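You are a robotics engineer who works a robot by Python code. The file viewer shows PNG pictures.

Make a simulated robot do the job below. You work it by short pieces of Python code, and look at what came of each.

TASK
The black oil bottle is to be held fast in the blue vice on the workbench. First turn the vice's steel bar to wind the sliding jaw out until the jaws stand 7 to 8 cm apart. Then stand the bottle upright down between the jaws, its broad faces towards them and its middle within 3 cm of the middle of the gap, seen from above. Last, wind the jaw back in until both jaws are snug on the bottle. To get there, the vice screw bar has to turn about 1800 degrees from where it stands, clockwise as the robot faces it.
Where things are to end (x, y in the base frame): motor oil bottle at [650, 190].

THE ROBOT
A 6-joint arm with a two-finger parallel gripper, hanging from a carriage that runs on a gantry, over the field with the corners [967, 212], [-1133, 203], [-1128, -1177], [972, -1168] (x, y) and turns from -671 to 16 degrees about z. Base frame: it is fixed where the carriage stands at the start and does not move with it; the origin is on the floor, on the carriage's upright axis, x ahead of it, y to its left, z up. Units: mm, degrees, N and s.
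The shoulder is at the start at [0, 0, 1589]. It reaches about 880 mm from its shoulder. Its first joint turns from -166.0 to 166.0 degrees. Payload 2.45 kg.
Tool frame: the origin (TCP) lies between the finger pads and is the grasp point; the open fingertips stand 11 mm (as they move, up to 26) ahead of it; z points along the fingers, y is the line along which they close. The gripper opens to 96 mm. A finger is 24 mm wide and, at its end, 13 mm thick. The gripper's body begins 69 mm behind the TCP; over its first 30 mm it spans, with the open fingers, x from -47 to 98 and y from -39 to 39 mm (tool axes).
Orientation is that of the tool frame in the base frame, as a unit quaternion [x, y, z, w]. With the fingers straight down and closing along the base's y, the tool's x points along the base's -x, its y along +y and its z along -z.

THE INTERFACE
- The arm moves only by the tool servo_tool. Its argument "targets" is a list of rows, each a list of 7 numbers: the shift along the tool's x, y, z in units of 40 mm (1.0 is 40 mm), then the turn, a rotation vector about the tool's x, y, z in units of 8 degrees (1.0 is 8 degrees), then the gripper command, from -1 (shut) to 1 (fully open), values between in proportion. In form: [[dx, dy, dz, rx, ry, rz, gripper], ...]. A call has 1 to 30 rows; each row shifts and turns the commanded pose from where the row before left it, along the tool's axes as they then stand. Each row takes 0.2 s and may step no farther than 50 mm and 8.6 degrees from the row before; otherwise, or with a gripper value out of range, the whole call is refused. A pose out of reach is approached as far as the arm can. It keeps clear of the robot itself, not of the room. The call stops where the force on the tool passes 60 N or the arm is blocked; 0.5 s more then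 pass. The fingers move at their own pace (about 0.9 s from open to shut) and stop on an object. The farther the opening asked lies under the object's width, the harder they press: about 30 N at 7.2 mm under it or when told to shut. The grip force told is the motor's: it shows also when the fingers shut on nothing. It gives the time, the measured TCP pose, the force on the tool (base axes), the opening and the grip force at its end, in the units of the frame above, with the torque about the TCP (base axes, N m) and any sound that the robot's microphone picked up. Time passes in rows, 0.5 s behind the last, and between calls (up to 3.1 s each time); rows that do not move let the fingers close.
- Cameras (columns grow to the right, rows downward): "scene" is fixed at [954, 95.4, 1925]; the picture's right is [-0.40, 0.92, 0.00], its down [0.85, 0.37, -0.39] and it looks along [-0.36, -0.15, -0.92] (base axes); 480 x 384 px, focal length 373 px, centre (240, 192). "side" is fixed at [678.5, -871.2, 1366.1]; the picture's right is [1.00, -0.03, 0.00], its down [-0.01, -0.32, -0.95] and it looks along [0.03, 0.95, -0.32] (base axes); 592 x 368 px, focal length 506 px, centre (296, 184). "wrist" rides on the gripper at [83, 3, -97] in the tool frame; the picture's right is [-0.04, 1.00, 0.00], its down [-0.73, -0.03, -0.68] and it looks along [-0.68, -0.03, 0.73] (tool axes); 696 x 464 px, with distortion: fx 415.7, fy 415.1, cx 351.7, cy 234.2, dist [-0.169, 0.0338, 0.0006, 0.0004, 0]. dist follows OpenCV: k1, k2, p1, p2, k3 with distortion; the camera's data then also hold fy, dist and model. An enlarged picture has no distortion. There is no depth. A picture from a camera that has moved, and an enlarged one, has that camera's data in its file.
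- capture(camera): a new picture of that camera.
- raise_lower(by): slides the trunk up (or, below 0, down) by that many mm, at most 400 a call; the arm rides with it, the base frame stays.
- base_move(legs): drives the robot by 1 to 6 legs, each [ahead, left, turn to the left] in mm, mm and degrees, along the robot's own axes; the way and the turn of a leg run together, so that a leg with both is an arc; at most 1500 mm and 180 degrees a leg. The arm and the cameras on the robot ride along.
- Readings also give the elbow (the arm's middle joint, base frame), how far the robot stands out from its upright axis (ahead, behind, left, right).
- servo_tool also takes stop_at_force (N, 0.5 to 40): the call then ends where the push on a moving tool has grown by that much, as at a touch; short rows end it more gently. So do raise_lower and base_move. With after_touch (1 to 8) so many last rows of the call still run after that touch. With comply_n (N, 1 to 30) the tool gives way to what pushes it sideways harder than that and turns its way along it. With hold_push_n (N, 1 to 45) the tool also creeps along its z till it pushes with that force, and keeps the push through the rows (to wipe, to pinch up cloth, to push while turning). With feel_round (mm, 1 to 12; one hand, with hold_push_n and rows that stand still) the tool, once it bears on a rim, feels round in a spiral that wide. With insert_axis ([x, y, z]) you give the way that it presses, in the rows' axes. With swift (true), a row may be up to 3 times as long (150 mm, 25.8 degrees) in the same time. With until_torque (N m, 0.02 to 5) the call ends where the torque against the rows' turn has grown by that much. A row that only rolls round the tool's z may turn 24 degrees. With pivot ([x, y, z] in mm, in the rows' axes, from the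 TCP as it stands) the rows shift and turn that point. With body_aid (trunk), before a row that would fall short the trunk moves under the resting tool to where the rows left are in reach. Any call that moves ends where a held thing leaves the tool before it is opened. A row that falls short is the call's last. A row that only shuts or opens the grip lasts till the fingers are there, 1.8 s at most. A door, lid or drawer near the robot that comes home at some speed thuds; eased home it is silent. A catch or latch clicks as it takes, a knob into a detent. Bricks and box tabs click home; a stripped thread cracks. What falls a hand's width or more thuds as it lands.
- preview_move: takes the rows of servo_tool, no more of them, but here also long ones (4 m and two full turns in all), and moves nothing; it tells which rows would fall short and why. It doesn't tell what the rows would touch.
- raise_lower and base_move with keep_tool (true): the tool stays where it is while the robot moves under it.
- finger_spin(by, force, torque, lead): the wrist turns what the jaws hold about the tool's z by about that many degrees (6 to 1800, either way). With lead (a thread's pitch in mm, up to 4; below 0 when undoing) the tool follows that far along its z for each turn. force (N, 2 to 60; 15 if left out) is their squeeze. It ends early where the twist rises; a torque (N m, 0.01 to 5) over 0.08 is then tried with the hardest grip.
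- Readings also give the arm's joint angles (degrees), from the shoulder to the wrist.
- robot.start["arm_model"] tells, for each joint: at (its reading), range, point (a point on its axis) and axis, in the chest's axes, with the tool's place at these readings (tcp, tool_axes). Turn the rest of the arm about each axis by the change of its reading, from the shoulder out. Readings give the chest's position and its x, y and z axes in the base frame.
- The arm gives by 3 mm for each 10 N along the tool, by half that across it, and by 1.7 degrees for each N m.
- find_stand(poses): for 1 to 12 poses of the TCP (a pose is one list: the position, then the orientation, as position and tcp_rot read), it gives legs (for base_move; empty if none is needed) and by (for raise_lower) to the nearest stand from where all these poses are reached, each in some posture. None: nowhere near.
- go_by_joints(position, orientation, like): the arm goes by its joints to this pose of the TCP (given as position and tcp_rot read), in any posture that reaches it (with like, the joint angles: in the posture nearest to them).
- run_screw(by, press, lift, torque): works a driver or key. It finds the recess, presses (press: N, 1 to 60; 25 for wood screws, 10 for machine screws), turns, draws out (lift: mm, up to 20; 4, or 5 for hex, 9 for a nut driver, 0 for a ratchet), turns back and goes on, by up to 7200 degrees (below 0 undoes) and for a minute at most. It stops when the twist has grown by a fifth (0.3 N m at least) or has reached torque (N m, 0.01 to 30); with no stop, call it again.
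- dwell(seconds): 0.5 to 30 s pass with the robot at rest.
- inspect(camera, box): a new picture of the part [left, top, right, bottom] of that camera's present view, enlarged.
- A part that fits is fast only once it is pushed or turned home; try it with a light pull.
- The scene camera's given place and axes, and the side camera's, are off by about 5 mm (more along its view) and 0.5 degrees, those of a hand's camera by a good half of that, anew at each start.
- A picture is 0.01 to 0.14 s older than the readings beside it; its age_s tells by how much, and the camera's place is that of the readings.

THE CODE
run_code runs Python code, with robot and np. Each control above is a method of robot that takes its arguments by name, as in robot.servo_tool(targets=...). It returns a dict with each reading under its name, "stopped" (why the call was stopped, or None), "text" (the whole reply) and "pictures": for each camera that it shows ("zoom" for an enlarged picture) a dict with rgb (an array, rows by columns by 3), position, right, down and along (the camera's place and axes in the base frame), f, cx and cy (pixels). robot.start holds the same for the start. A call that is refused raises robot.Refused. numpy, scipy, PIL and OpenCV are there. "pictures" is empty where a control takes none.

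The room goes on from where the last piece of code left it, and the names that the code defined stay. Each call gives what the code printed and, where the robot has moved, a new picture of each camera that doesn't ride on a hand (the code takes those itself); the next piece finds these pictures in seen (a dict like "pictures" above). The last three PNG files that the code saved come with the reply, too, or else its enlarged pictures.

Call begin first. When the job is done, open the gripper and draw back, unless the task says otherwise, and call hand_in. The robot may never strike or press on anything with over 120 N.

Request:
begin()

```text
The code runs in /workdir/runs/start0.
time_s: 0.0
position: [412.5, 331.1, 1190.1]
tcp_rot: [0.0, 1.0, 0.0, 0.0]
ft_force: [0.7, 0.5, -0.5]
wrist_torque: [0.0, -0.02, -0.01]
gripper_width: 96.0
grasp_force: 0.0
joint angles: [-38.7, 35.5, 0.0, 78.3, 0.0, -113.8, 38.7]
elbow: [182.1, 145.5, 1323.9]
trunk travel left (down, up): [-543.0, 59.0]
robot x, y, heading: [-2.1, -1.2, 0.0]
stands out: [465.0, 97.0, 400.0, 126.0]
chest position: [0.3, 0.7, 1589.0]
chest axes: [[1.0, 0.0, 0.0], [0.0, 1.0, 0.0], [0.0, 0.0, 1.0]]
at 0 s; pictures: scene, side
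```

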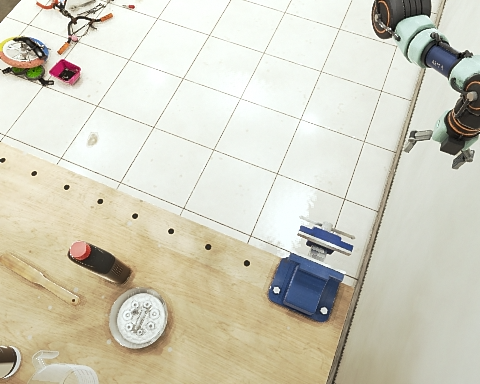

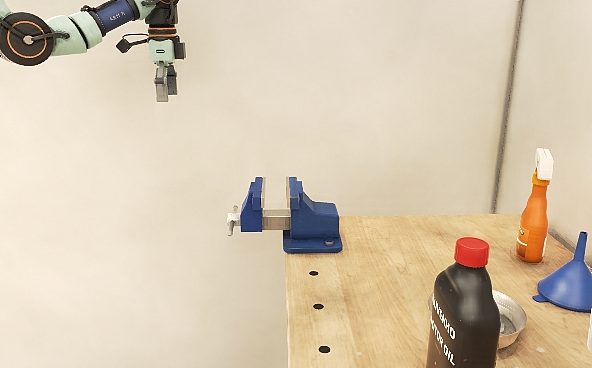

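```python
print(robot.start.keys())
print(robot.start["arm_model"])
for k,v in robot.start["pictures"].items():
    print(k,{a:b for a,b in v.items() if a!='rgb'})
from PIL import Image
r=robot.inspect(camera="side",box=[210,160,360,265]); Image.fromarray(r["pictures"]["zoom"]["rgb"]).save("a.png"); zs=r["pictures"]["zoom"]
print({a:b for a,b in zs.items() if a!='rgb'}, zs['rgb'].shape)
r=robot.inspect(camera="scene",box=[250,205,380,335]); Image.fromarray(r["pictures"]["zoom"]["rgb"]).save("b.png"); zc=r["pictures"]["zoom"]
print({a:b for a,b in zc.items() if a!='rgb'}, zc['rgb'].shape)
r=robot.capture(camera="wrist"); Image.fromarray(r["pictures"]["wrist"]["rgb"]).save("c.png")
print(r["text"])
```

```text
dict_keys(['stopped', 'text', 'time_s', 'position', 'tcp_rot', 'ft_force', 'wrist_torque', 'gripper_width', 'grasp_force', 'joint angles', 'elbow', 'trunk travel left (down, up)', 'robot x, y, heading', 'stands out', 'chest position', 'chest axes', 'pictures', 'arm_model'])
{'at': [-38.73, 35.54, 0.0, 78.29, 0.0, -113.83, 38.73], 'range': [[-164.0, 164.0], [-66.0, 124.0], [0.0, 0.0], [2.0, 147.0], [-164.0, 164.0], [-115.0, 55.0], [-172.0, 172.0]], 'point': [[0.0, 0.0, 100.9], [0.0, 0.0, 0.0], [48.2, 38.6, -86.4], [183.6, 147.3, -266.8], [264.6, 212.2, -260.9], [412.1, 330.5, -177.4], [412.1, 330.5, -247.4]], 'axis': [[0.0, 0.0, -1.0], [0.6257, -0.7801, 0.0], [0.0, 0.0, 0.0], [0.6257, -0.7801, 0.0], [0.7136, 0.5724, 0.404], [0.6257, -0.7801, 0.0], [0.0, 0.0, -1.0]], 'slides': [False, False, False, False, False, False, False], 'tcp': [412.1, 330.5, -399.0], 'tool_axes': [[-1.0, -0.0001, 0.0], [-0.0001, 1.0, 0.0], [0.0, 0.0, -1.0]]}
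scene {'position': array([ 954. ,   95.4, 1925. ]), 'right': array([-0.3973,  0.9177,  0.    ]), 'down': array([ 0.8455,  0.366 , -0.3889]), 'along': array([-0.3569, -0.1545, -0.9213]), 'f': 373.3, 'cx': 240.0, 'cy': 192.0, 'age_s': 0.108}
wrist {'position': array([ 328.8,  334.3, 1287.1]), 'right': array([ 0.0396,  0.9992, -0.0012]), 'down': array([ 0.7337, -0.0282,  0.6789]), 'along': array([ 0.6784, -0.0278, -0.7342]), 'f': 415.7, 'cx': 351.7, 'cy': 234.2, 'fy': 415.1, 'dist': array([-0.169 ,  0.0338,  0.0006,  0.0004,  0.    ]), 'model': 'radial', 'age_s': 0.096}
side {'position': array([ 678.5, -871.2, 1366.1]), 'right': array([ 0.9994, -0.0348,  0.    ]), 'down': array([-0.0112, -0.3218, -0.9468]), 'along': array([ 0.0329,  0.9462, -0.322 ]), 'f': 505.5, 'cx': 296.0, 'cy': 184.0, 'age_s': 0.106}
{'position': array([ 678.5, -871.2, 1366.1]), 'right': array([ 0.9994, -0.0348,  0.    ]), 'down': array([-0.0112, -0.3218, -0.9468]), 'along': array([ 0.0329,  0.9462, -0.322 ]), 'f': 1771.8, 'cx': 334.6, 'cy': 84.1, 'age_s': 0.106} (368, 592, 3)
{'position': array([ 954. ,   95.4, 1925. ]), 'right': array([-0.3973,  0.9177,  0.    ]), 'down': array([ 0.8455,  0.366 , -0.3889]), 'along': array([-0.3569, -0.1545, -0.9213]), 'f': 1102.5, 'cx': 18.5, 'cy': -38.4, 'age_s': 0.108} (384, 480, 3)
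taken
at 0 s; pictures: a.png, b.png, c.png
```

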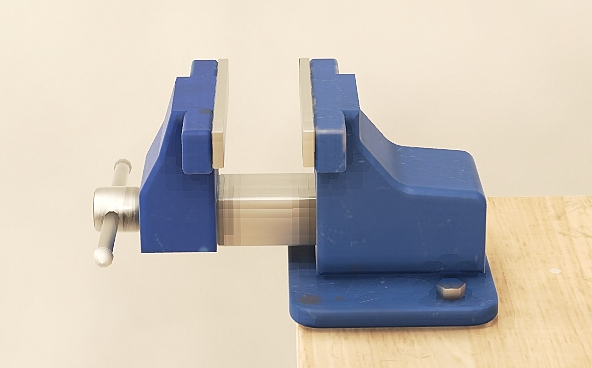

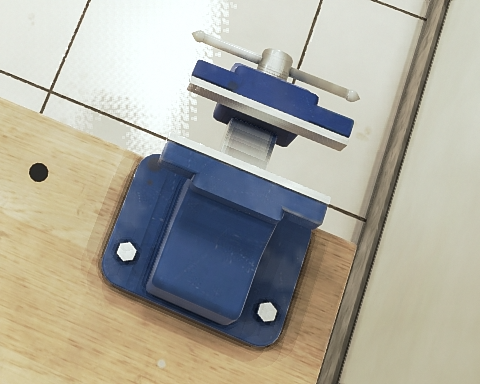

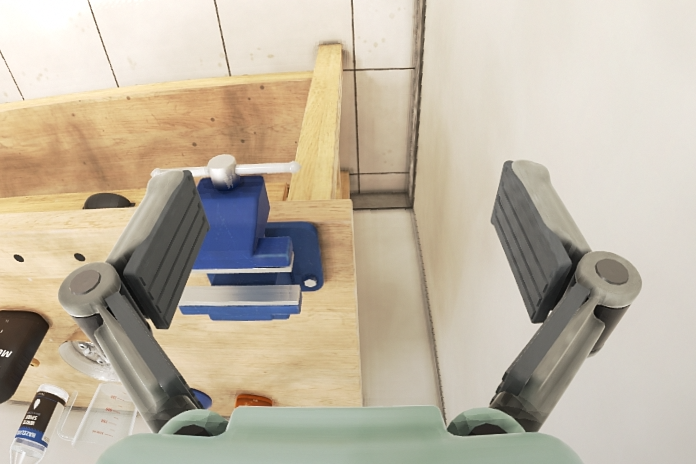

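```python
import cv2
from scipy.spatial.transform import Rotation as Rot
def ray(p,u,v):
    if 'dist' in p and p.get('dist') is not None:
        K=np.array([[p['f'],0,p['cx']],[0,p.get('fy',p['f']),p['cy']],[0,0,1]])
        x,y=cv2.undistortPoints(np.array([[[u,v]]],float),K,np.array(p['dist'],float))[0,0]
    else:
        x=(u-p['cx'])/p['f']; y=(v-p['cy'])/p['f']
    d=x*np.array(p['right'])+y*np.array(p['down'])+np.array(p['along'])
    return np.array(p['position'],float), d/np.linalg.norm(d)
def tri(*obs):
    A=np.zeros((3,3));b=np.zeros(3);rs=[]
    for p,u,v in obs:
        o,d=ray(p,u,v);M=np.eye(3)-np.outer(d,d);A+=M;b+=M@o;rs.append((o,M))
    X=np.linalg.solve(A,b)
    return X.round(1),[round(float(np.linalg.norm(M@(X-o))),1) for o,M in rs]
def onplane(p,u,v,ax,val):
    o,d=ray(p,u,v);t=(val-o[ax])/d[ax];return (o+t*d).round(1)
def proj(p,X):
    d=np.array(X,float)-p['position'];z=d@p['along'];x=d@p['right']/z;y=d@p['down']/z
    if p.get('dist') is not None:
        k1,k2,p1,p2,k3=p['dist'];r2=x*x+y*y;s=1+k1*r2+k2*r2*r2
        x,y=x*s+2*p1*x*y+p2*(r2+2*x*x),y*s+p1*(r2+2*y*y)+2*p2*x*y
    return np.array([p['cx']+p['f']*x,p['cy']+p.get('fy',p['f'])*y])
w0=r["pictures"]["wrist"]
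print('bar -y end',tri((zs,103,257),(zc,199,37)))
print('bar +y end',tri((zs,122,166),(zc,353,96),(w0,294,167)))
print('hub end',tri((zs,94,209),(zc,278,52),(w0,221,162)))
print('slide jaw top -y inner',tri((zs,224,133),(zc,189,83)))
print('slide jaw top +y inner',tri((zs,228,59),(zc,347,143),(w0,292,271)))
print('fixed jaw top -y inner',tri((zs,302,133),(zc,169,137)))
print('fixed jaw top +y inner',tri((zs,300,58),(zc,330,199),(w0,301,300)))
print('bolt',tri((zs,451,284),(zc,127,251)))
r=robot.inspect(camera="side",box=[380,225,592,368]); Image.fromarray(r["pictures"]["zoom"]["rgb"]).save("a.png"); zs2=r["pictures"]["zoom"]
r=robot.inspect(camera="scene",box=[50,225,190,350]); Image.fromarray(r["pictures"]["zoom"]["rgb"]).save("b.png"); zc2=r["pictures"]["zoom"]
r=robot.inspect(camera="wrist",box=[120,130,360,340]); Image.fromarray(r["pictures"]["zoom"]["rgb"]).save("c.png"); zw=r["pictures"]["zoom"]
```

```text
bar -y end (array([570.5, 117.3, 921.3]), [1.9, 1.9])
bar +y end (array([568.9, 266.7, 922.3]), [3.3, 3.8, 3.1])
hub end (array([556.8, 189.6, 923.5]), [3.7, 3.5, 1.7])
slide jaw top -y inner (array([644.5, 121.8, 999.1]), [2.7, 2.7])
slide jaw top +y inner (array([ 642.6,  261.5, 1000.9]), [4.0, 4.1, 1.3])
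fixed jaw top -y inner (array([693.3, 122.7, 997.3]), [0.3, 0.3])
fixed jaw top +y inner (array([692.2, 263.5, 999.6]), [2.6, 2.6, 0.5])
bolt (array([782.2, 126.8, 895.4]), [3.3, 3.3])
at 0 s; pictures: a.png, b.png, c.png
```

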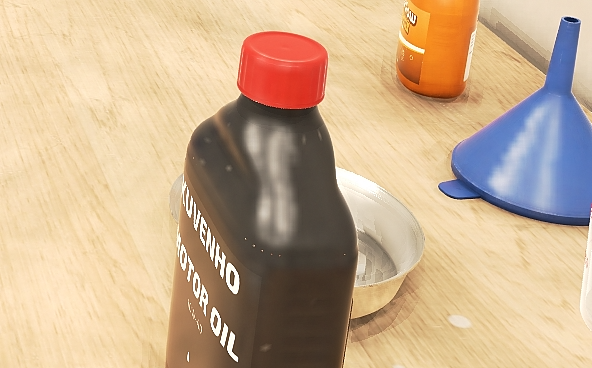

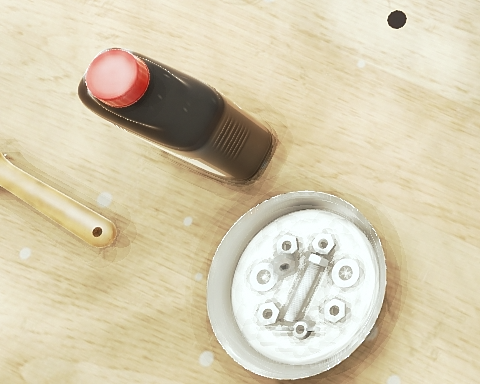

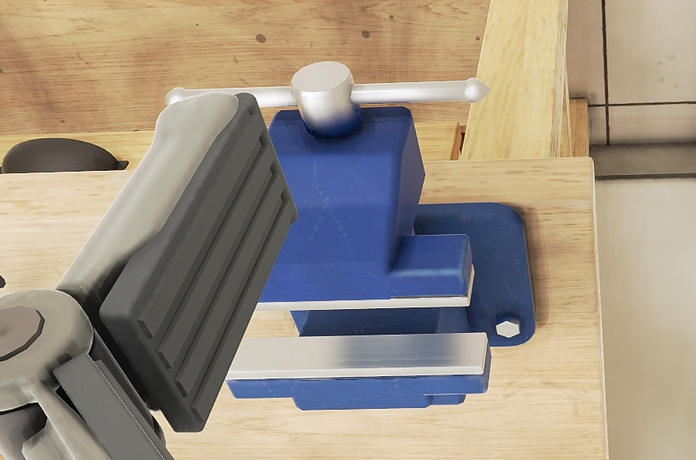

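```python
print('wall floor',onplane(w0,414,195,2,0),onplane(w0,424,20,2,0))
sc=robot.start['pictures']['scene']; sd=robot.start['pictures']['side']
print('wall floor scene',onplane(sc,372,240,2,0),onplane(sc,400,150,2,0))
print('cap top',tri((zs2,284,47),(zc2,112,74)))
print('hole',tri((sd,313.5,273),(sc,247,263.5)),tri((sd,318.5,306.5),(sc,208,247)),tri((sd,324,349),(sc,171,231.5)))
AM=robot.start['arm_model']
def fk(q,chest=np.array([0,0,1589.]),Rc=np.eye(3),pts=False):
    T=np.eye(4);P=[]
    for i in range(7):
        a=np.array(AM['axis'][i],float);p=np.array(AM['point'][i],float)
        P.append(Rc@(T[:3,:3]@p+T[:3,3])+chest)
        if np.linalg.norm(a)<.5: continue
        Ri=Rot.from_rotvec(a/np.linalg.norm(a)*np.radians(q[i]-AM['at'][i])).as_matrix()
        Ti=np.eye(4);Ti[:3,:3]=Ri;Ti[:3,3]=p-Ri@p;T=T@Ti
    pos=Rc@(T[:3,:3]@np.array(AM['tcp'])+T[:3,3])+chest
    R=Rc@T[:3,:3]@np.array(AM['tool_axes']).T
    return (pos,R,P) if pts else (pos,R)
from scipy.optimize import least_squares
idx=[0,1,3,4,5,6]
def ik(pos,R,q0,chest,Rc=np.eye(3)):
    lo=np.array([AM['range'][i][0] for i in idx]);hi=np.array([AM['range'][i][1] for i in idx])
    def f(x):
        q=np.zeros(7);q[idx]=x;p,Rr=fk(q,np.array(chest,float),Rc)
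        return np.r_[p-pos,200*Rot.from_matrix(Rr@R.T).as_rotvec()]
    s=least_squares(f,np.clip(np.array(q0,float)[idx],lo+.1,hi-.1),bounds=(lo,hi))
    q=np.zeros(7);q[idx]=s.x;return q.round(1),round(float(np.linalg.norm(s.fun)),2)
def Rax(z,x):
    z=np.array(z,float);z/=np.linalg.norm(z);x=np.array(x,float);x-=z*(x@z);x/=np.linalg.norm(x);return np.c_[x,np.cross(z,x),z]
Rh=Rax([1,0,0],[0,0,-1])
for ch in ([0,190,1089],[-50,190,1089],[0,190,1200],[0,0,1089],[0,100,1089]):
    for x in (450,565):
        print(ch,x,ik(np.array([x,191,922]),Rh,[0,35,0,78,0,-30,0],ch))
```

```text
wall floor [1319.2  536.4    0. ] [661.9 533.4   0. ]
wall floor scene [183.7 525.6   0. ] [-411.1  529.     0. ]
cap top (array([ 909.2, -322.1, 1100.9]), [2.0, 2.0])
hole (array([742.5,  24.2, 874.1]), [2.1, 2.1]) (array([743.2, -97.4, 874.3]), [2.0, 2.0]) (array([ 743.3, -216.4,  874.1]), [1.2, 1.2])
[0, 190, 1089] 450 (array([ -0.3,  -8. ,   0. , 142.8,  -0.4, -44.9,   0.3]), 0.0)
[0, 190, 1089] 565 (array([ -0.2,   9.3,   0. , 122.7,  -0.3, -42. ,   0.2]), 0.0)
[-50, 190, 1089] 450 (array([-2.000e-01, -1.000e-01,  0.000e+00,  1.346e+02, -3.000e-01,
       -4.450e+01,  2.000e-01]), 0.0)
[-50, 190, 1089] 565 (array([-1.000e-01,  1.620e+01,  0.000e+00,  1.127e+02, -2.000e-01,
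       -3.890e+01,  2.000e-01]), 0.0)
[0, 190, 1200] 450 (array([ -0.3, -17.1,   0. , 127.4,  -0.7, -20.3,   0.7]), 0.0)
[0, 190, 1200] 565 (array([ -0.2,   1.6,   0. , 109.4,  -0.5, -21. ,   0.5]), 0.0)
[0, 0, 1089] 450 (array([-39.9,   2.8,   0. , 131.2, -50.3, -56.5,  33.6]), 0.0)
[0, 0, 1089] 565 (array([-29.1,  16.2,   0. , 112.8, -41.5, -47.2,  31. ]), 0.0)
[0, 100, 1089] 450 (array([-21.7,  -5.1,   0. , 140. , -29.4, -48.9,  20.4]), 0.0)
[0, 100, 1089] 565 (array([-14.8,  10.9,   0. , 120.4, -21.9, -43.5,  16.2]), 0.0)
at 0 s; pictures: none, as the robot has not moved
```

```python
np.set_printoptions(suppress=True,precision=2,linewidth=150)
S={'r':robot.start,'g':1.0}
def upd(r):
    S['r']=r;return r
def pose():
    r=S['r'];return np.array(r['position'],float),Rot.from_quat(r['tcp_rot']).as_matrix()
def brief(r=None):
    r=r or S['r']
    print('t',r['time_s'],'pos',r['position'],'q',r['tcp_rot'],'F',r['ft_force'],'T',r['wrist_torque'],'w',r['gripper_width'],'gf',r['grasp_force'],'J',r['joint angles'],'stop',r['stopped'])
def rows_to(p1,R1,g=None,step=35,astep=7,p0=None,R0=None):
    if p0 is None: p0,R0=pose()
    if g is None: g=S['g']
    p1=np.array(p1,float)
    rv=Rot.from_matrix(R0.T@R1).as_rotvec()
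    n=int(max(1,np.ceil(np.linalg.norm(p1-p0)/step),np.ceil(np.degrees(np.linalg.norm(rv))/astep)))
    rows=[];R=R0.copy()
    for i in range(n):
        d=R.T@(p1-p0)/n/40
        rows.append([float(v) for v in (*d,*(np.degrees(rv)/n/8),g)])
        R=R@Rot.from_rotvec(rv/n).as_matrix()
    return rows
def goto(p1,R1=None,g=None,step=35,astep=7,quiet=False,**kw):
    if R1 is None: R1=pose()[1]
    if g is not None: S['g']=g
    rows=rows_to(p1,R1,g,step,astep)
    for i in range(0,len(rows),30):
        r=upd(robot.servo_tool(targets=rows[i:i+30],**kw))
        if r['stopped']: break
    if not quiet or r['stopped']: brief()
    return r
def gw(w): return float(np.clip(w/48-1,-1,1))
def cap(name=None,cam='wrist'):
    p=robot.capture(camera=cam)['pictures'][cam]
    if name: Image.fromarray(p['rgb']).save(name)
    return p
def zoom(cam,box,name=None):
    p=robot.inspect(camera=cam,box=[int(b) for b in box])['pictures']['zoom']
    if name: Image.fromarray(p['rgb']).save(name)
    return p
Rd=Rax([0,0,-1],[-1,0,0])
rows=rows_to([450,0,1190],Rd)
print(robot.preview_move(targets=rows)['text'])
```

```text
would fall short: row 1, 2, 3, 4, 5, 6, 7, 8, 9, 10 (row 1: joint 5 at its end (1 is at the shoulder); short by 10.0 mm and 0.0 degrees; the last pose is in reach with the trunk moved by 50.0 mm; with body_aid the robot looks for a place from which the rows are in reach)
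at 0 s; pictures: scene, side
```

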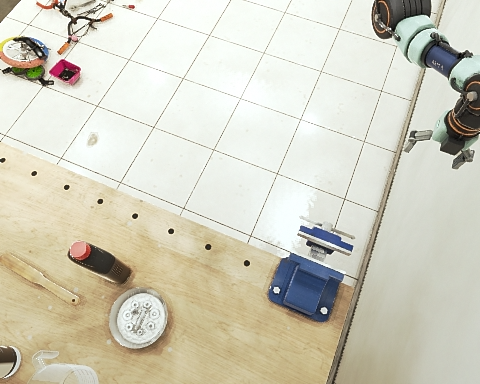

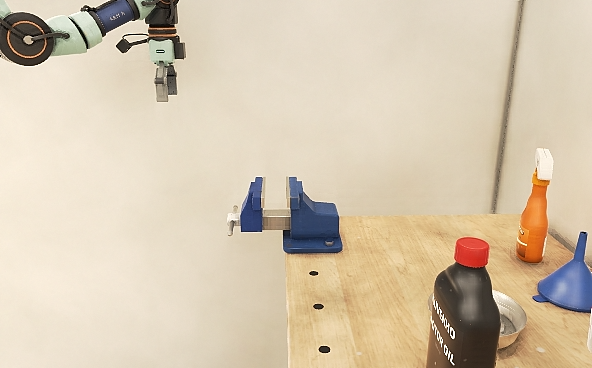

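```python
def Rp(a):  # pitch forward from straight down by a degrees, camera behind/below
    a=np.radians(a);return Rax([np.sin(a),0,-np.cos(a)],[-np.cos(a),0,-np.sin(a)])
rows=rows_to([540,0,1180],Rp(25))
t=robot.preview_move(targets=rows)['text'];print(t)
if 'fall short' not in t or 'no row' in t:
    goto([540,0,1180],Rp(25))
    r=upd(robot.base_move(legs=[[0,190,0]]));print(r['text'])
    w1=cap('a.png')
```

```text
every row is in reach
t 2.7 pos [538.9, -2.4, 1180.0] q [-0.001, 0.977, 0.001, 0.213] F [-0.4, 0.1, 0.5] T [-0.01, 0.0, 0.0] w 96.0 gf 0.1 J [0.4, 20.9, 0.0, 97.2, 0.3, -93.5, -0.4] stop None
time_s: 4.5
position: [538.3, 187.0, 1180.2]
tcp_rot: [0.0, 0.976, 0.001, 0.218]
ft_force: [1.2, -0.7, 0.0]
wrist_torque: [0.04, -0.03, 0.01]
gripper_width: 96.0
grasp_force: 0.1
joint angles: [0.3, 20.6, 0.0, 97.4, 0.2, -92.9, -0.2]
elbow: [158.2, 188.0, 1270.1]
trunk travel left (down, up): [-543.0, 59.0]
robot x, y, heading: [2.8, 190.6, 0.2]
stands out: [554.0, 94.0, 106.0, 126.0]
chest position: [0.2, 188.5, 1589.1]
chest axes: [[1.0, 0.0, -0.0001], [0.0, 1.0, 0.0], [0.0001, 0.0, 1.0]]
at 5 s; pictures: scene, side, a.png
```

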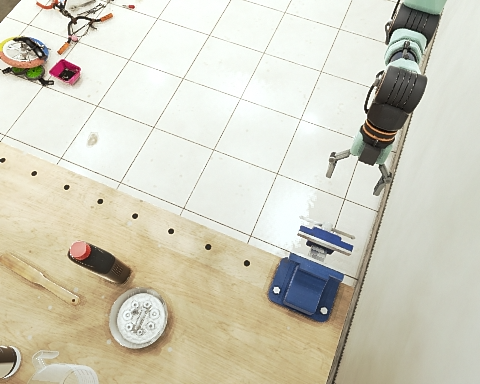

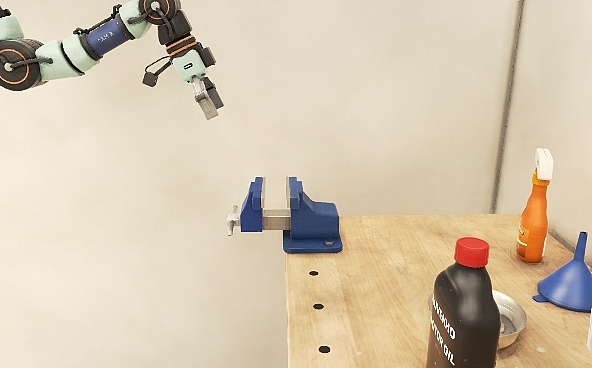

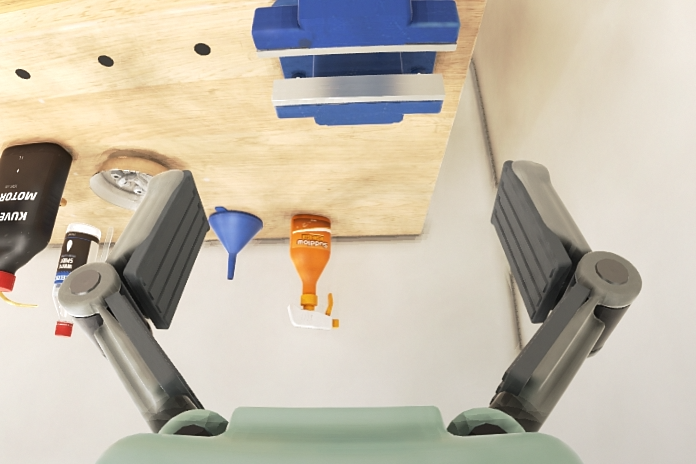

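```python
rows=rows_to([470,191,1361],Rp(90))
t=robot.preview_move(targets=rows)['text'];print(t)
if 'every row' in t:
    goto([470,191,1361],Rp(90))
    r=upd(robot.raise_lower(by=-300));brief()
    w2=cap('a.png')
```

```text
every row is in reach
t 7.6 pos [468.2, 191.9, 1360.6] q [-0.003, 0.707, 0.001, 0.707] F [-0.7, -0.2, -0.7] T [-0.01, -0.06, -0.01] w 96.0 gf 0.0 J [-0.5, -10.9, 0.0, 132.2, -0.9, -31.3, 0.6] stop None
t 11.8 pos [469.2, 191.9, 1062.4] q [-0.003, 0.707, -0.001, 0.707] F [0.4, 0.6, -0.3] T [-0.03, 0.01, 0.02] w 96.0 gf 0.1 J [-0.5, -10.8, 0.0, 132.4, -0.8, -31.5, 0.5] stop None
at 12 s; pictures: scene, side, a.png
```

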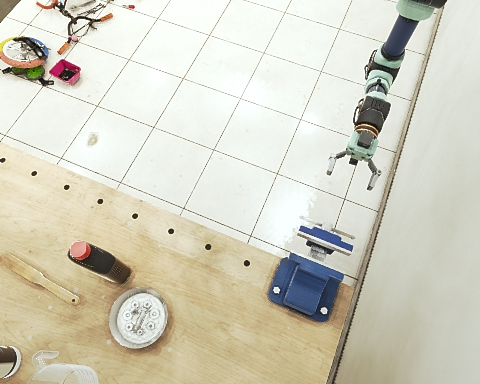

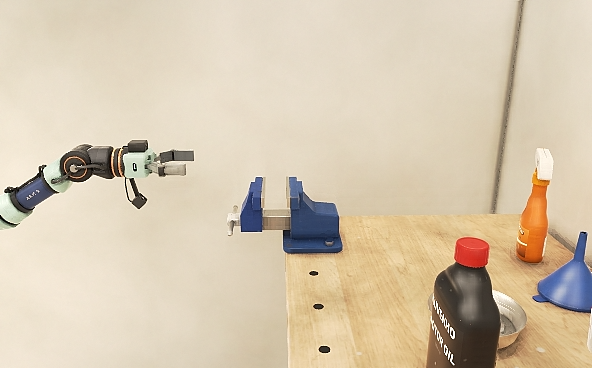

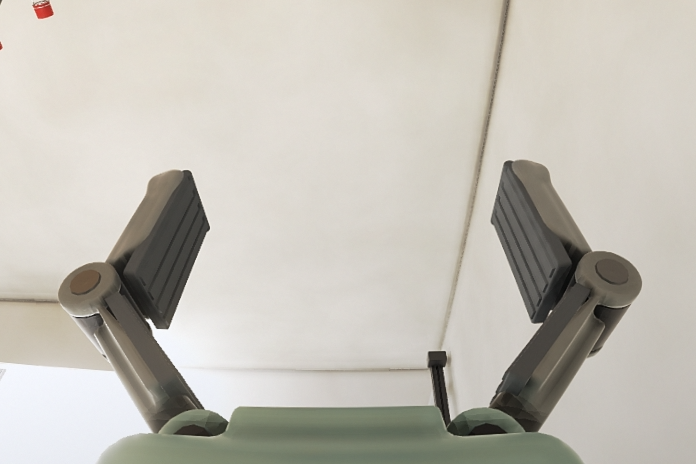

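```python
r=upd(robot.raise_lower(by=-140));brief()
def Rr(a): # tool along +x, rolled a degrees (positive = clockwise as the robot faces it)
    return Rh@Rot.from_euler('z',a,degrees=True).as_matrix()
goto([505,191,922],Rr(0))
wa=cap('a.png')
goto([505,191,922],Rr(90),astep=8)
wb=cap('b.png')
goto([505,191,922],Rr(0),astep=8)
goto([505,191,922],Rr(-90),astep=8)
wc=cap('c.png')
```

```text
t 14.0 pos [468.4, 192.3, 922.7] q [-0.001, 0.707, -0.001, 0.707] F [-0.4, -0.7, -0.2] T [-0.04, 0.02, -0.01] w 96.0 gf 0.1 J [-0.5, -10.8, 0.0, 132.2, -0.8, -31.4, 0.5] stop None
t 15.1 pos [506.6, 190.2, 920.5] q [-0.002, 0.707, -0.001, 0.707] F [-0.1, -0.3, -0.1] T [0.01, -0.03, -0.02] w 96.0 gf 0.0 J [-0.1, -4.8, 0.0, 126.3, -0.1, -31.5, -0.1] stop None
t 17.9 pos [504.7, 191.6, 922.0] q [0.504, 0.497, 0.5, 0.498] F [0.4, 0.5, 0.5] T [0.03, 0.0, 0.02] w 96.0 gf 0.0 J [-0.5, -4.9, 0.0, 126.8, -1.3, -32.0, 91.6] stop None
t 20.8 pos [504.4, 191.2, 922.2] q [-0.002, 0.706, -0.001, 0.708] F [1.0, 0.1, 0.5] T [0.02, 0.02, -0.03] w 96.0 gf 0.1 J [-0.2, -5.0, 0.0, 126.6, -0.5, -31.4, 0.2] stop None
t 23.7 pos [506.0, 190.6, 921.0] q [0.503, -0.499, 0.5, -0.498] F [0.7, 0.2, 0.0] T [0.0, 0.04, 0.03] w 96.0 gf 0.0 J [-0.3, -5.0, 0.0, 126.7, -0.4, -32.0, -90.0] stop None
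at 24 s; pictures: scene, side, a.png, b.png, c.png
```

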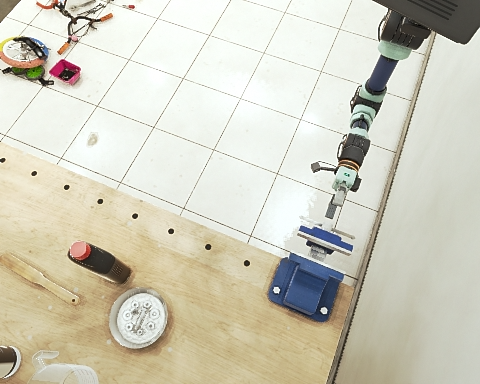

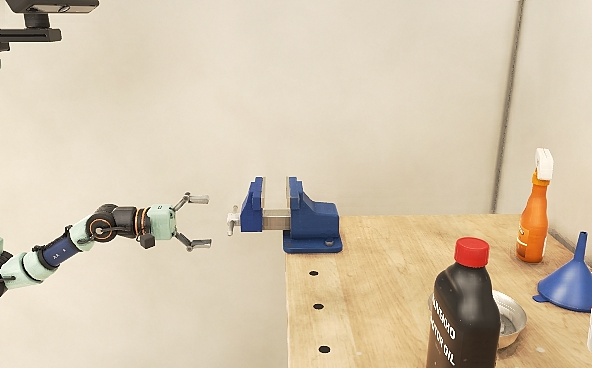

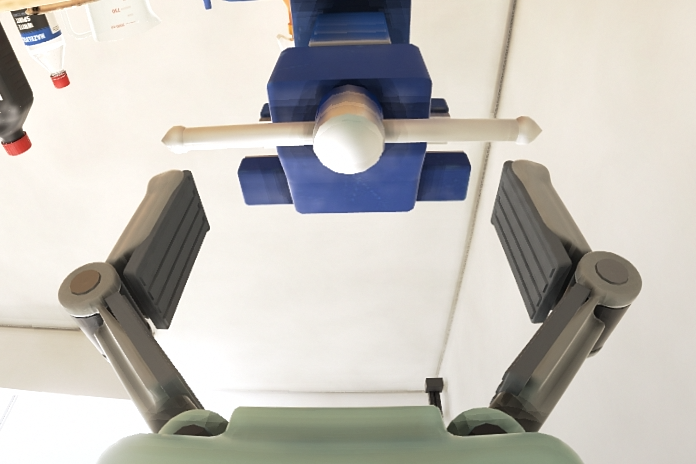

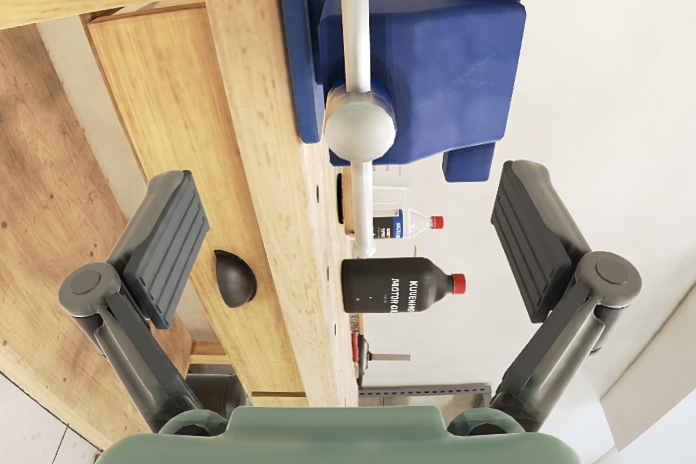

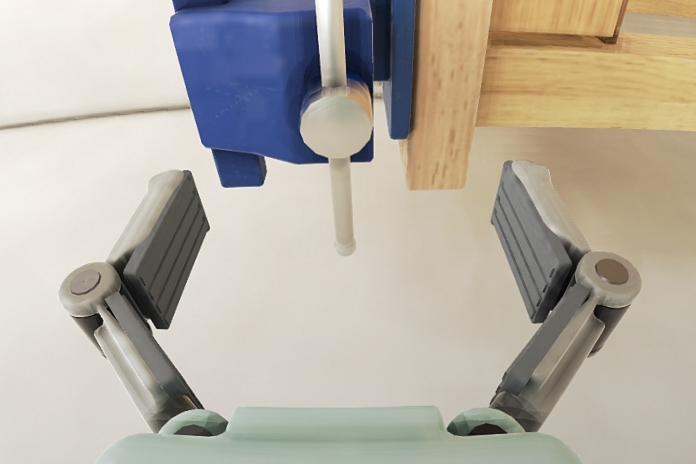

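```python
H=tri((wa,348.5,144),(wb,359.5,132),(wc,335.5,126.5));print('hub face',H)
print('bar -y tip',tri((wa,162,140),(wb,364,257)))
print('bar +y tip',tri((wa,541,130),(wc,345,254)))
hx=H[0][0]
print('hub edges',onplane(wa,313.5,145,0,hx),onplane(wa,383.5,143,0,hx))
print('jaw lower corner',tri((wa,298,212),(wb,503,140)),tri((wa,414,209),(wc,203,147)))
z1=zoom('side',[215,165,315,245],'a.png')
print({a:b for a,b in z1.items() if a!='rgb'})
```

```text
hub face (array([558.7, 190. , 925.6]), [1.2, 1.6, 1.3])
bar -y tip (array([569.6, 104.9, 924.4]), [1.0, 1.0])
bar +y tip (array([569.3, 274.8, 926.6]), [0.4, 0.4])
hub edges [558.7 174.3 925.7] [558.7 203.3 925.8]
jaw lower corner (array([ 613. ,  153. , 1005.9]), [0.3, 0.3]) (array([ 612.3,  227.4, 1006.6]), [0.8, 0.8])
{'position': array([ 678.5, -871.2, 1366.1]), 'right': array([ 1.  , -0.03,  0.  ]), 'down': array([-0.01, -0.32, -0.95]), 'along': array([ 0.03,  0.95, -0.32]), 'f': 2325.5, 'cx': 438.6, 'cy': 87.4, 'age_s': 0.093}
at 24 s; pictures: a.png
```

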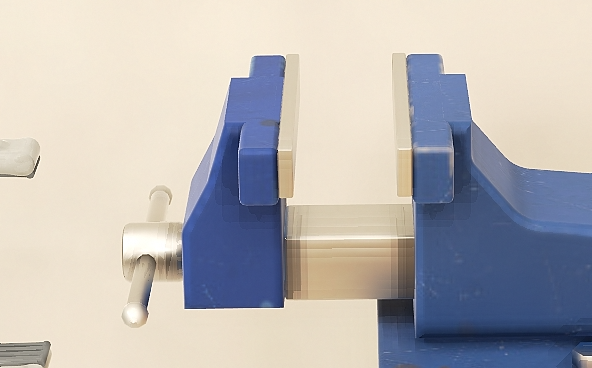

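```python
goto([520,190,925.5],Rr(-90),g=gw(46))
robot.servo_tool(targets=[[0,0,0,0,0,0,S['g']]]*3)
goto([552,190,925.5],Rr(-90),step=10,stop_at_force=8)
z2=zoom('side',[205,175,295,245],'a.png')
wd=cap('b.png')
```

```text
t 24.5 pos [519.1, 191.7, 926.4] q [-0.498, 0.501, -0.499, 0.502] F [-1.4, 0.0, 0.3] T [-0.01, -0.01, -0.01] w 46.3 gf 0.1 J [-0.2, -2.4, 0.0, 124.8, -0.2, -32.2, -89.5] stop None
t 27.0 pos [553.2, 188.8, 924.8] q [0.501, -0.501, 0.499, -0.5] F [-0.4, -0.4, -0.4] T [-0.03, 0.0, -0.01] w 46.3 gf 0.1 J [0.1, 2.7, 0.0, 119.1, 0.4, -32.0, -90.3] stop None
at 27 s; pictures: scene, side, a.png, b.png
```

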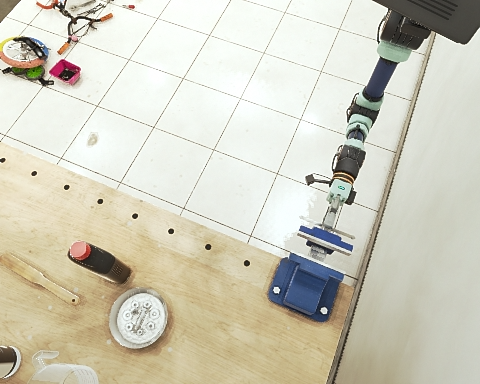

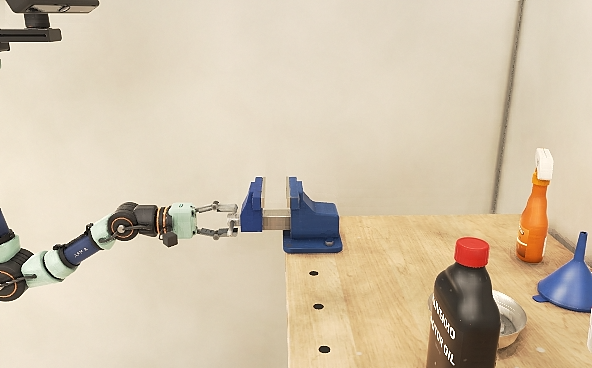

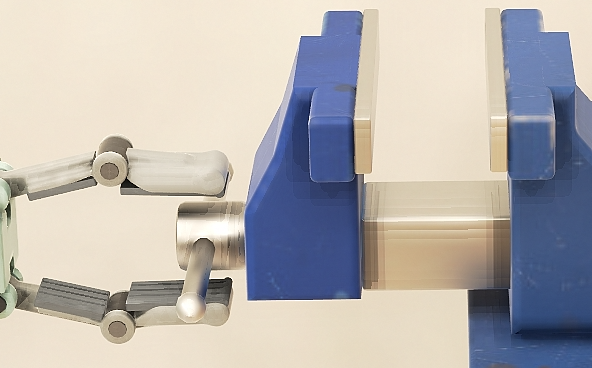

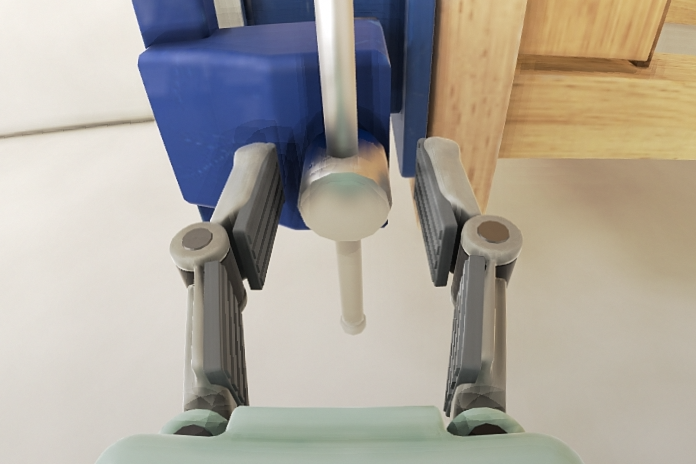

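```python
def still(n=3,g=None):
    if g is not None: S['g']=g
    r=upd(robot.servo_tool(targets=[[0,0,0,0,0,0,S['g']]]*n));return r
still(4,-1.0);brief()
r=upd(robot.servo_tool(targets=[[0,0,0,0,0,1.0,-1]]*6,until_torque=1.0));brief();print(r['text'])
z3=zoom('side',[205,175,295,245],'a.png')
we=cap('b.png')
```

```text
t 28.4 pos [552.3, 188.1, 925.5] q [-0.5, 0.5, -0.499, 0.501] F [-1.6, -1.2, 2.4] T [0.0, -0.18, 0.03] w 29.1 gf 29.4 J [0.1, 2.7, 0.0, 119.1, 0.4, -31.8, -90.3] stop None
t 30.1 pos [552.1, 189.6, 924.2] q [-0.252, 0.66, -0.253, 0.661] F [-0.1, 0.3, 0.2] T [-0.07, -0.05, -0.06] w 29.1 gf 29.8 J [0.0, 2.5, 0.0, 119.1, -0.1, -31.6, -41.8] stop None
time_s: 30.1
position: [552.1, 189.6, 924.2]
tcp_rot: [-0.252, 0.66, -0.253, 0.661]
ft_force: [-0.1, 0.3, 0.2]
wrist_torque: [-0.07, -0.05, -0.06]
gripper_width: 29.1
grasp_force: 29.8
joint angles: [0.0, 2.5, 0.0, 119.1, -0.1, -31.6, -41.8]
elbow: [51.0, 189.9, 797.3]
joints allow a turn about the tool's z of: [210.0, -130.0]
trunk travel left (down, up): [-103.0, 499.0]
robot x, y, heading: [2.8, 191.1, 0.2]
stands out: [578.0, 94.0, 106.0, 126.0]
chest position: [0.5, 189.4, 1148.4]
chest axes: [[1.0, 0.0, 0.0], [0.0, 1.0, 0.0], [0.0, 0.0, 1.0]]
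at 30 s; pictures: scene, side, a.png, b.png
```

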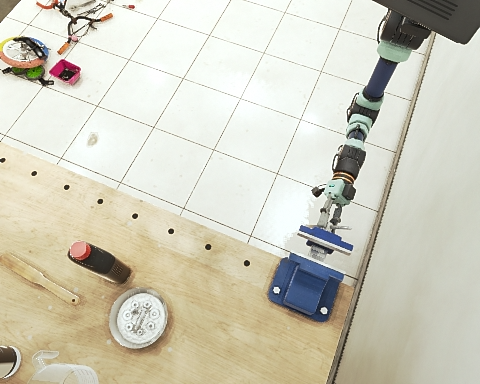

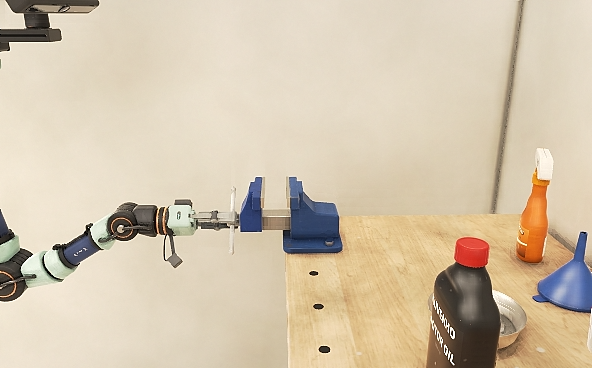

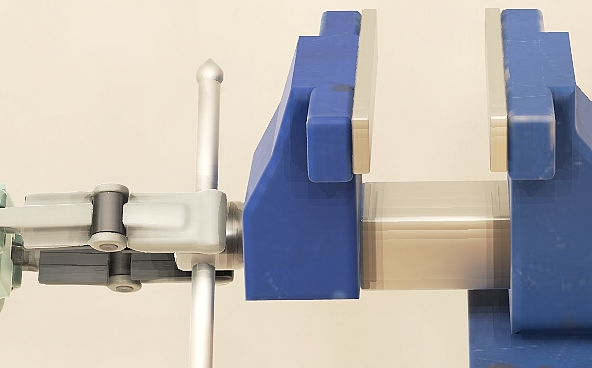

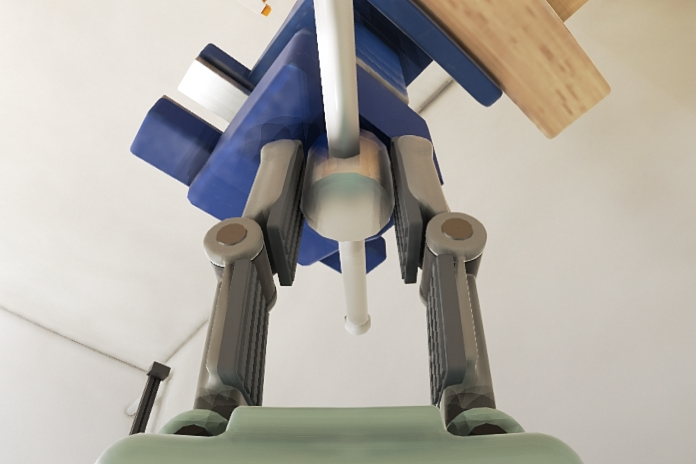

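```python
def roll(deg,dx=0,per=11,**kw):
    n=int(np.ceil(abs(deg)/per))
    # pure roll rows may be up to 24 deg; with shift keep to 8.5
    if abs(dx)>0: n=int(np.ceil(abs(deg)/8.4))
    rows=[[0,0,dx/n/40,0,0,deg/n/8,S['g']]]*n
    for i in range(0,n,30):
        r=upd(robot.servo_tool(targets=rows[i:i+30],**kw))
        if r['stopped']: break
    return r
roll(132,dx=-1.8,until_torque=0.8);brief()
z4=zoom('side',[205,175,295,245],'a.png')
def prof(z,row,a,b):
    return z['rgb'][row-2:row+3,a:b].astype(float).mean(0)
def edge(z,row,a,b):
    p=prof(z,row,a,b)[:,0];d=np.abs(np.diff(p));k=np.argmax(d);lo=max(k-2,0);w=d[lo:k+3];return a+0.5+(np.arange(lo,lo+len(w))*w).sum()/w.sum()
for z in (z2,z3,z4): print(edge(z,25,280,345),edge(z,25,520,570),z['f'])
```

```text
t 33.6 pos [549.7, 189.6, 925.3] q [0.499, 0.501, 0.502, 0.499] F [-2.1, 4.3, 2.1] T [-0.07, 0.18, 0.14] w 29.1 gf 29.9 J [0.0, 2.3, 0.0, 119.5, 0.6, -31.6, 89.6] stop None
322.05703422053233 543.3170731707318 2657.7
320.0786802030457 543.3042813455658 2657.7
315.09922178988325 543.3575851393189 2657.7
at 34 s; pictures: scene, side, a.png
```

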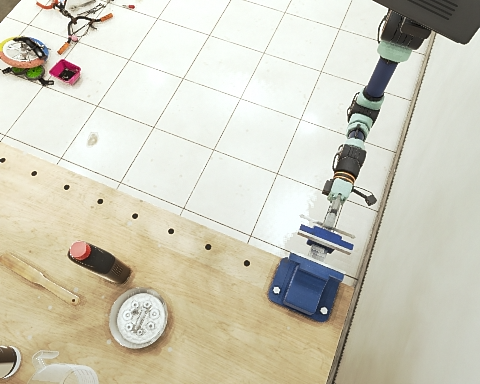

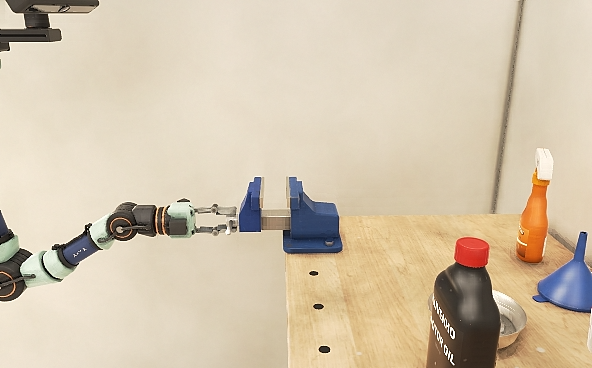

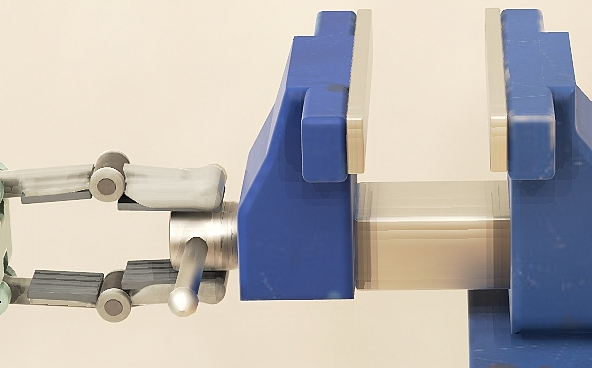

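```python
LEAD=6.1; V={'ang':180.0}
AX=[189.7,925.2]
def hubx(): return 552.3-LEAD*V['ang']/360
def release(back=26):
    still(3,gw(46))
    p,R=pose()
    return goto([hubx()-back,*AX],Rr(curroll()),step=20,quiet=True)
def curroll():
    p,R=pose();M=Rh.T@R;return float(np.degrees(np.arctan2(M[1,0],M[0,0])))
def rollto(a):
    d=a-curroll()
    return roll(d,per=22)
def engage(a):
    goto([hubx()-22,*AX],Rr(a),quiet=True)
    r=goto([hubx(),*AX],Rr(a),step=8,quiet=True,stop_at_force=8)
    if r['stopped']: raise RuntimeError('touch on the way in')
    r=still(3,-1.0)
    if not 26<r['gripper_width']<32: brief(); raise RuntimeError('grip')
def stroke(a0=-90,d=180,tq=0.8):
    release(); rollto(a0); engage(a0)
    b=curroll()
    r=roll(d,dx=-LEAD*d/360,until_torque=tq)
    V['ang']+=curroll()-b
    brief(); return r
for i in range(2):
    r=stroke()
    z=zoom('side',[205,175,295,245],'a.png');print(V,edge(z,25,230,345))
    if r['stopped']: break
wf=cap('b.png')
```

```text
t 47.0 pos [546.9, 189.9, 926.9] q [0.503, 0.497, 0.502, 0.498] F [-2.4, -2.0, 2.6] T [0.05, -0.29, -0.12] w 29.6 gf 30.0 J [-0.2, 1.9, 0.0, 120.1, -0.6, -31.9, 91.2] stop None
{'ang': 360.1717128170019} 308.66059602649005
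t 59.0 pos [543.6, 191.7, 925.4] q [0.497, 0.502, 0.503, 0.498] F [-0.4, 5.4, 4.2] T [-0.1, -0.06, 0.08] w 29.7 gf 29.4 J [0.1, 1.2, 0.0, 120.7, 1.0, -31.8, 89.1] stop None
{'ang': 540.342851516599} 341.6303703703704
at 59 s; pictures: scene, side, a.png, b.png
```

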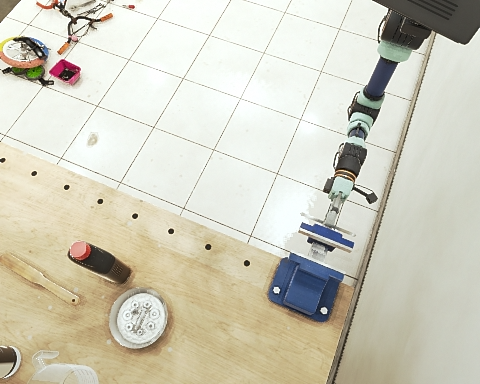

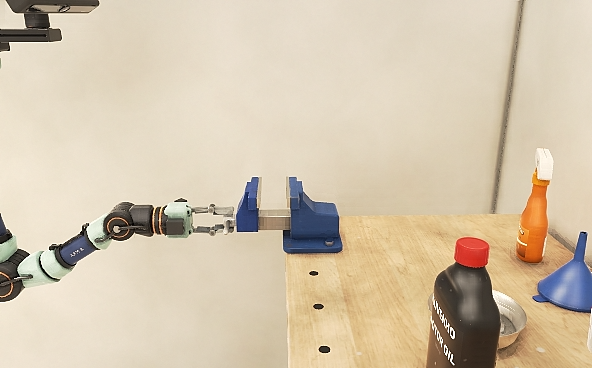

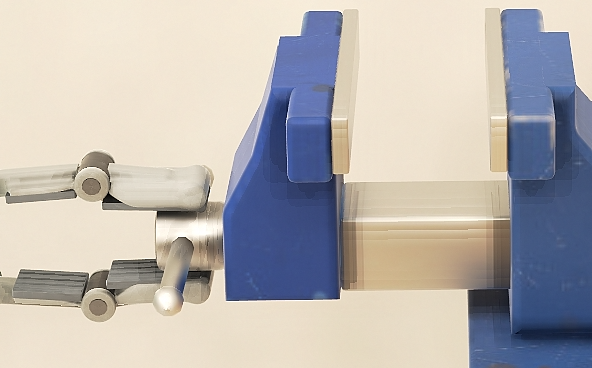

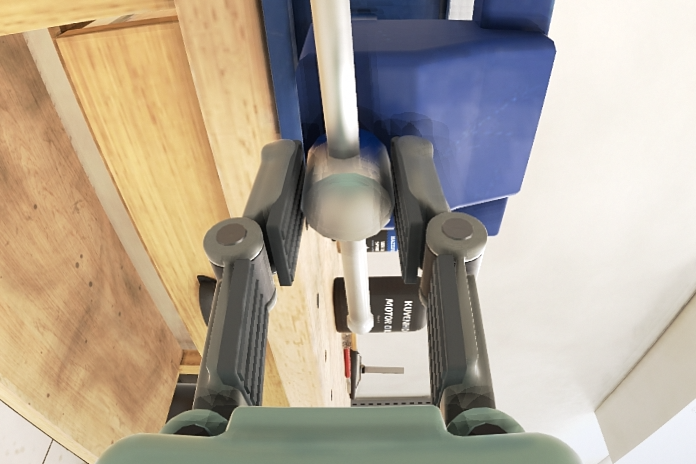

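```python
LEAD=6.0
def edge_neg(z,row,a,b):
    p=prof(z,row,a,b)[:,0];d=np.clip(-np.diff(p),0,None);k=np.argmax(d);lo=max(k-2,0);w=d[lo:k+3];return a+0.5+(np.arange(lo,lo+len(w))*w).sum()/w.sum()
for i in range(6):
    r=stroke()
    z=zoom('side',[205,175,295,245],'a.png');print(V,edge_neg(z,25,200,345))
    if r['stopped']: break
z5=z
zc5=zoom('scene',[280,205,370,280],'b.png')
```

```text
t 71.6 pos [540.7, 190.1, 926.6] q [0.497, 0.501, 0.502, 0.5] F [-0.9, 2.4, 3.2] T [-0.1, -0.3, -0.02] w 29.5 gf 29.5 J [0.1, 0.9, 0.0, 121.1, 0.9, -31.8, 89.1] stop None
{'ang': 720.2850400368916} 295.0800376647834
t 84.1 pos [537.3, 190.9, 926.0] q [0.499, 0.5, 0.503, 0.499] F [-2.2, 0.7, 3.3] T [-0.04, 0.16, 0.07] w 29.7 gf 29.8 J [0.0, 0.4, 0.0, 121.7, 0.4, -32.0, 89.8] stop None
{'ang': 900.6873107154137} 288.109375
t 96.5 pos [533.0, 192.4, 926.4] q [0.497, 0.501, 0.504, 0.497] F [-4.1, 7.4, 6.4] T [-0.07, -0.33, 0.15] w 29.5 gf 29.7 J [0.3, -0.2, 0.0, 122.1, 1.9, -31.6, 88.5] stop None
{'ang': 1080.8593737090946} 281.5641247833622
t 109.5 pos [532.1, 190.4, 926.4] q [0.502, 0.5, 0.501, 0.497] F [-1.6, 3.6, 3.7] T [-0.13, 0.2, 0.08] w 29.4 gf 29.6 J [0.0, -0.4, 0.0, 122.8, 0.3, -32.6, 90.1] stop None
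{'ang': 1261.2033754997894} 274.6607142857143
t 121.8 pos [527.1, 190.4, 925.8] q [0.497, 0.502, 0.503, 0.498] F [-3.5, 3.6, 3.0] T [-0.07, 0.12, 0.1] w 29.5 gf 30.0 J [0.1, -1.1, 0.0, 123.4, 1.0, -32.1, 89.0] stop None
{'ang': 1441.0888979852002} 267.84766355140187
t 134.6 pos [525.7, 190.7, 925.4] q [0.496, 0.501, 0.502, 0.5] F [-2.5, 2.4, 2.8] T [-0.13, 0.25, 0.09] w 29.7 gf 30.1 J [0.2, -1.5, 0.0, 123.7, 1.0, -32.0, 89.0] stop None
{'ang': 1620.973044464836} 261.09574468085106
at 135 s; pictures: scene, side, a.png, b.png
```

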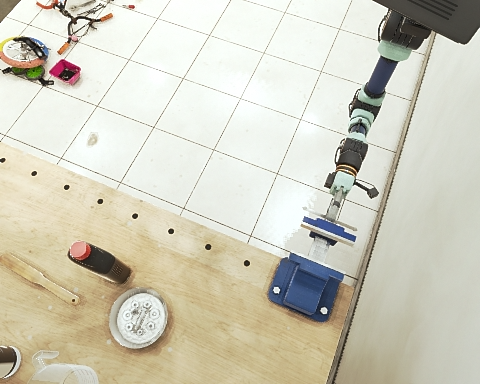

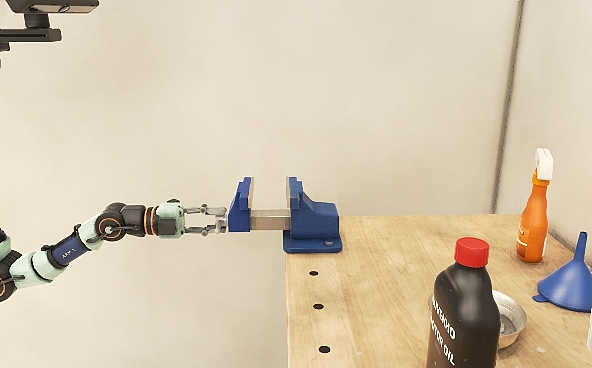

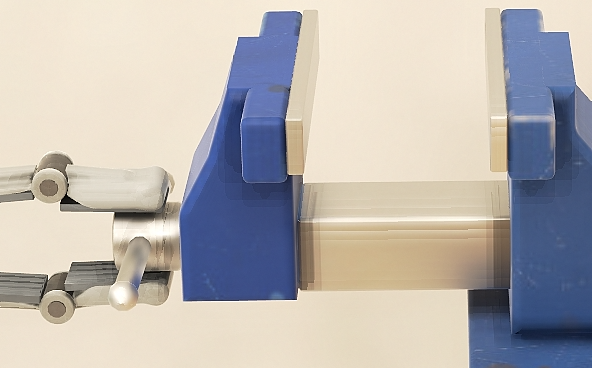

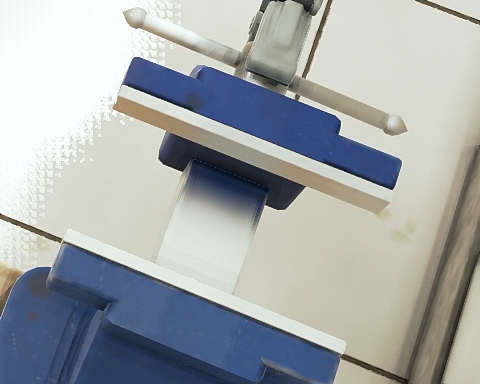

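```python
a=tri((z5,302,121),(zc5,118,95));b=tri((z5,491,116),(zc5,68,229));print(a,b,b[0]-a[0])
a=tri((z5,318,10),(zc5,391,202));b=tri((z5,486,8),(zc5,346,341));print(a,b,b[0]-a[0])
print(onplane(z5,302,150,1,120),onplane(z5,491,150,1,120),onplane(z5,318,15,1,260),onplane(z5,486,15,1,260))
print('beam',onplane(z5,400,220,1,168),onplane(z5,400,182,1,212),onplane(z5,400,290,1,168))
print('beam scene',onplane(zc5,162,235,2,943),onplane(zc5,243,268,2,943))
Image.fromarray(cv2.resize(z5['rgb'][0:200,260:540],None,fx=4,fy=4,interpolation=cv2.INTER_CUBIC)).save('a.png')
```

```text
(array([616.9, 121.2, 999.5]), [2.6, 2.6]) (array([ 692. ,  121.9, 1000.3]), [2.5, 2.5]) [75.1  0.7  0.8]
(array([616.3, 264.1, 999.8]), [3.3, 3.3]) (array([691.4, 263.8, 999.9]), [3.5, 3.5]) [75.1 -0.3  0.1]
[619.  120.  986.7] [694.3 120.  985.7] [619.6 260.  997.5] [694.6 260.  996.7]
beam [656.5 168.  936.2] [655.8 212.  935.9] [655.9 168.  904. ]
beam scene [656.5 170.1 943. ] [656.3 214.5 943. ]
at 135 s; pictures: a.png
```

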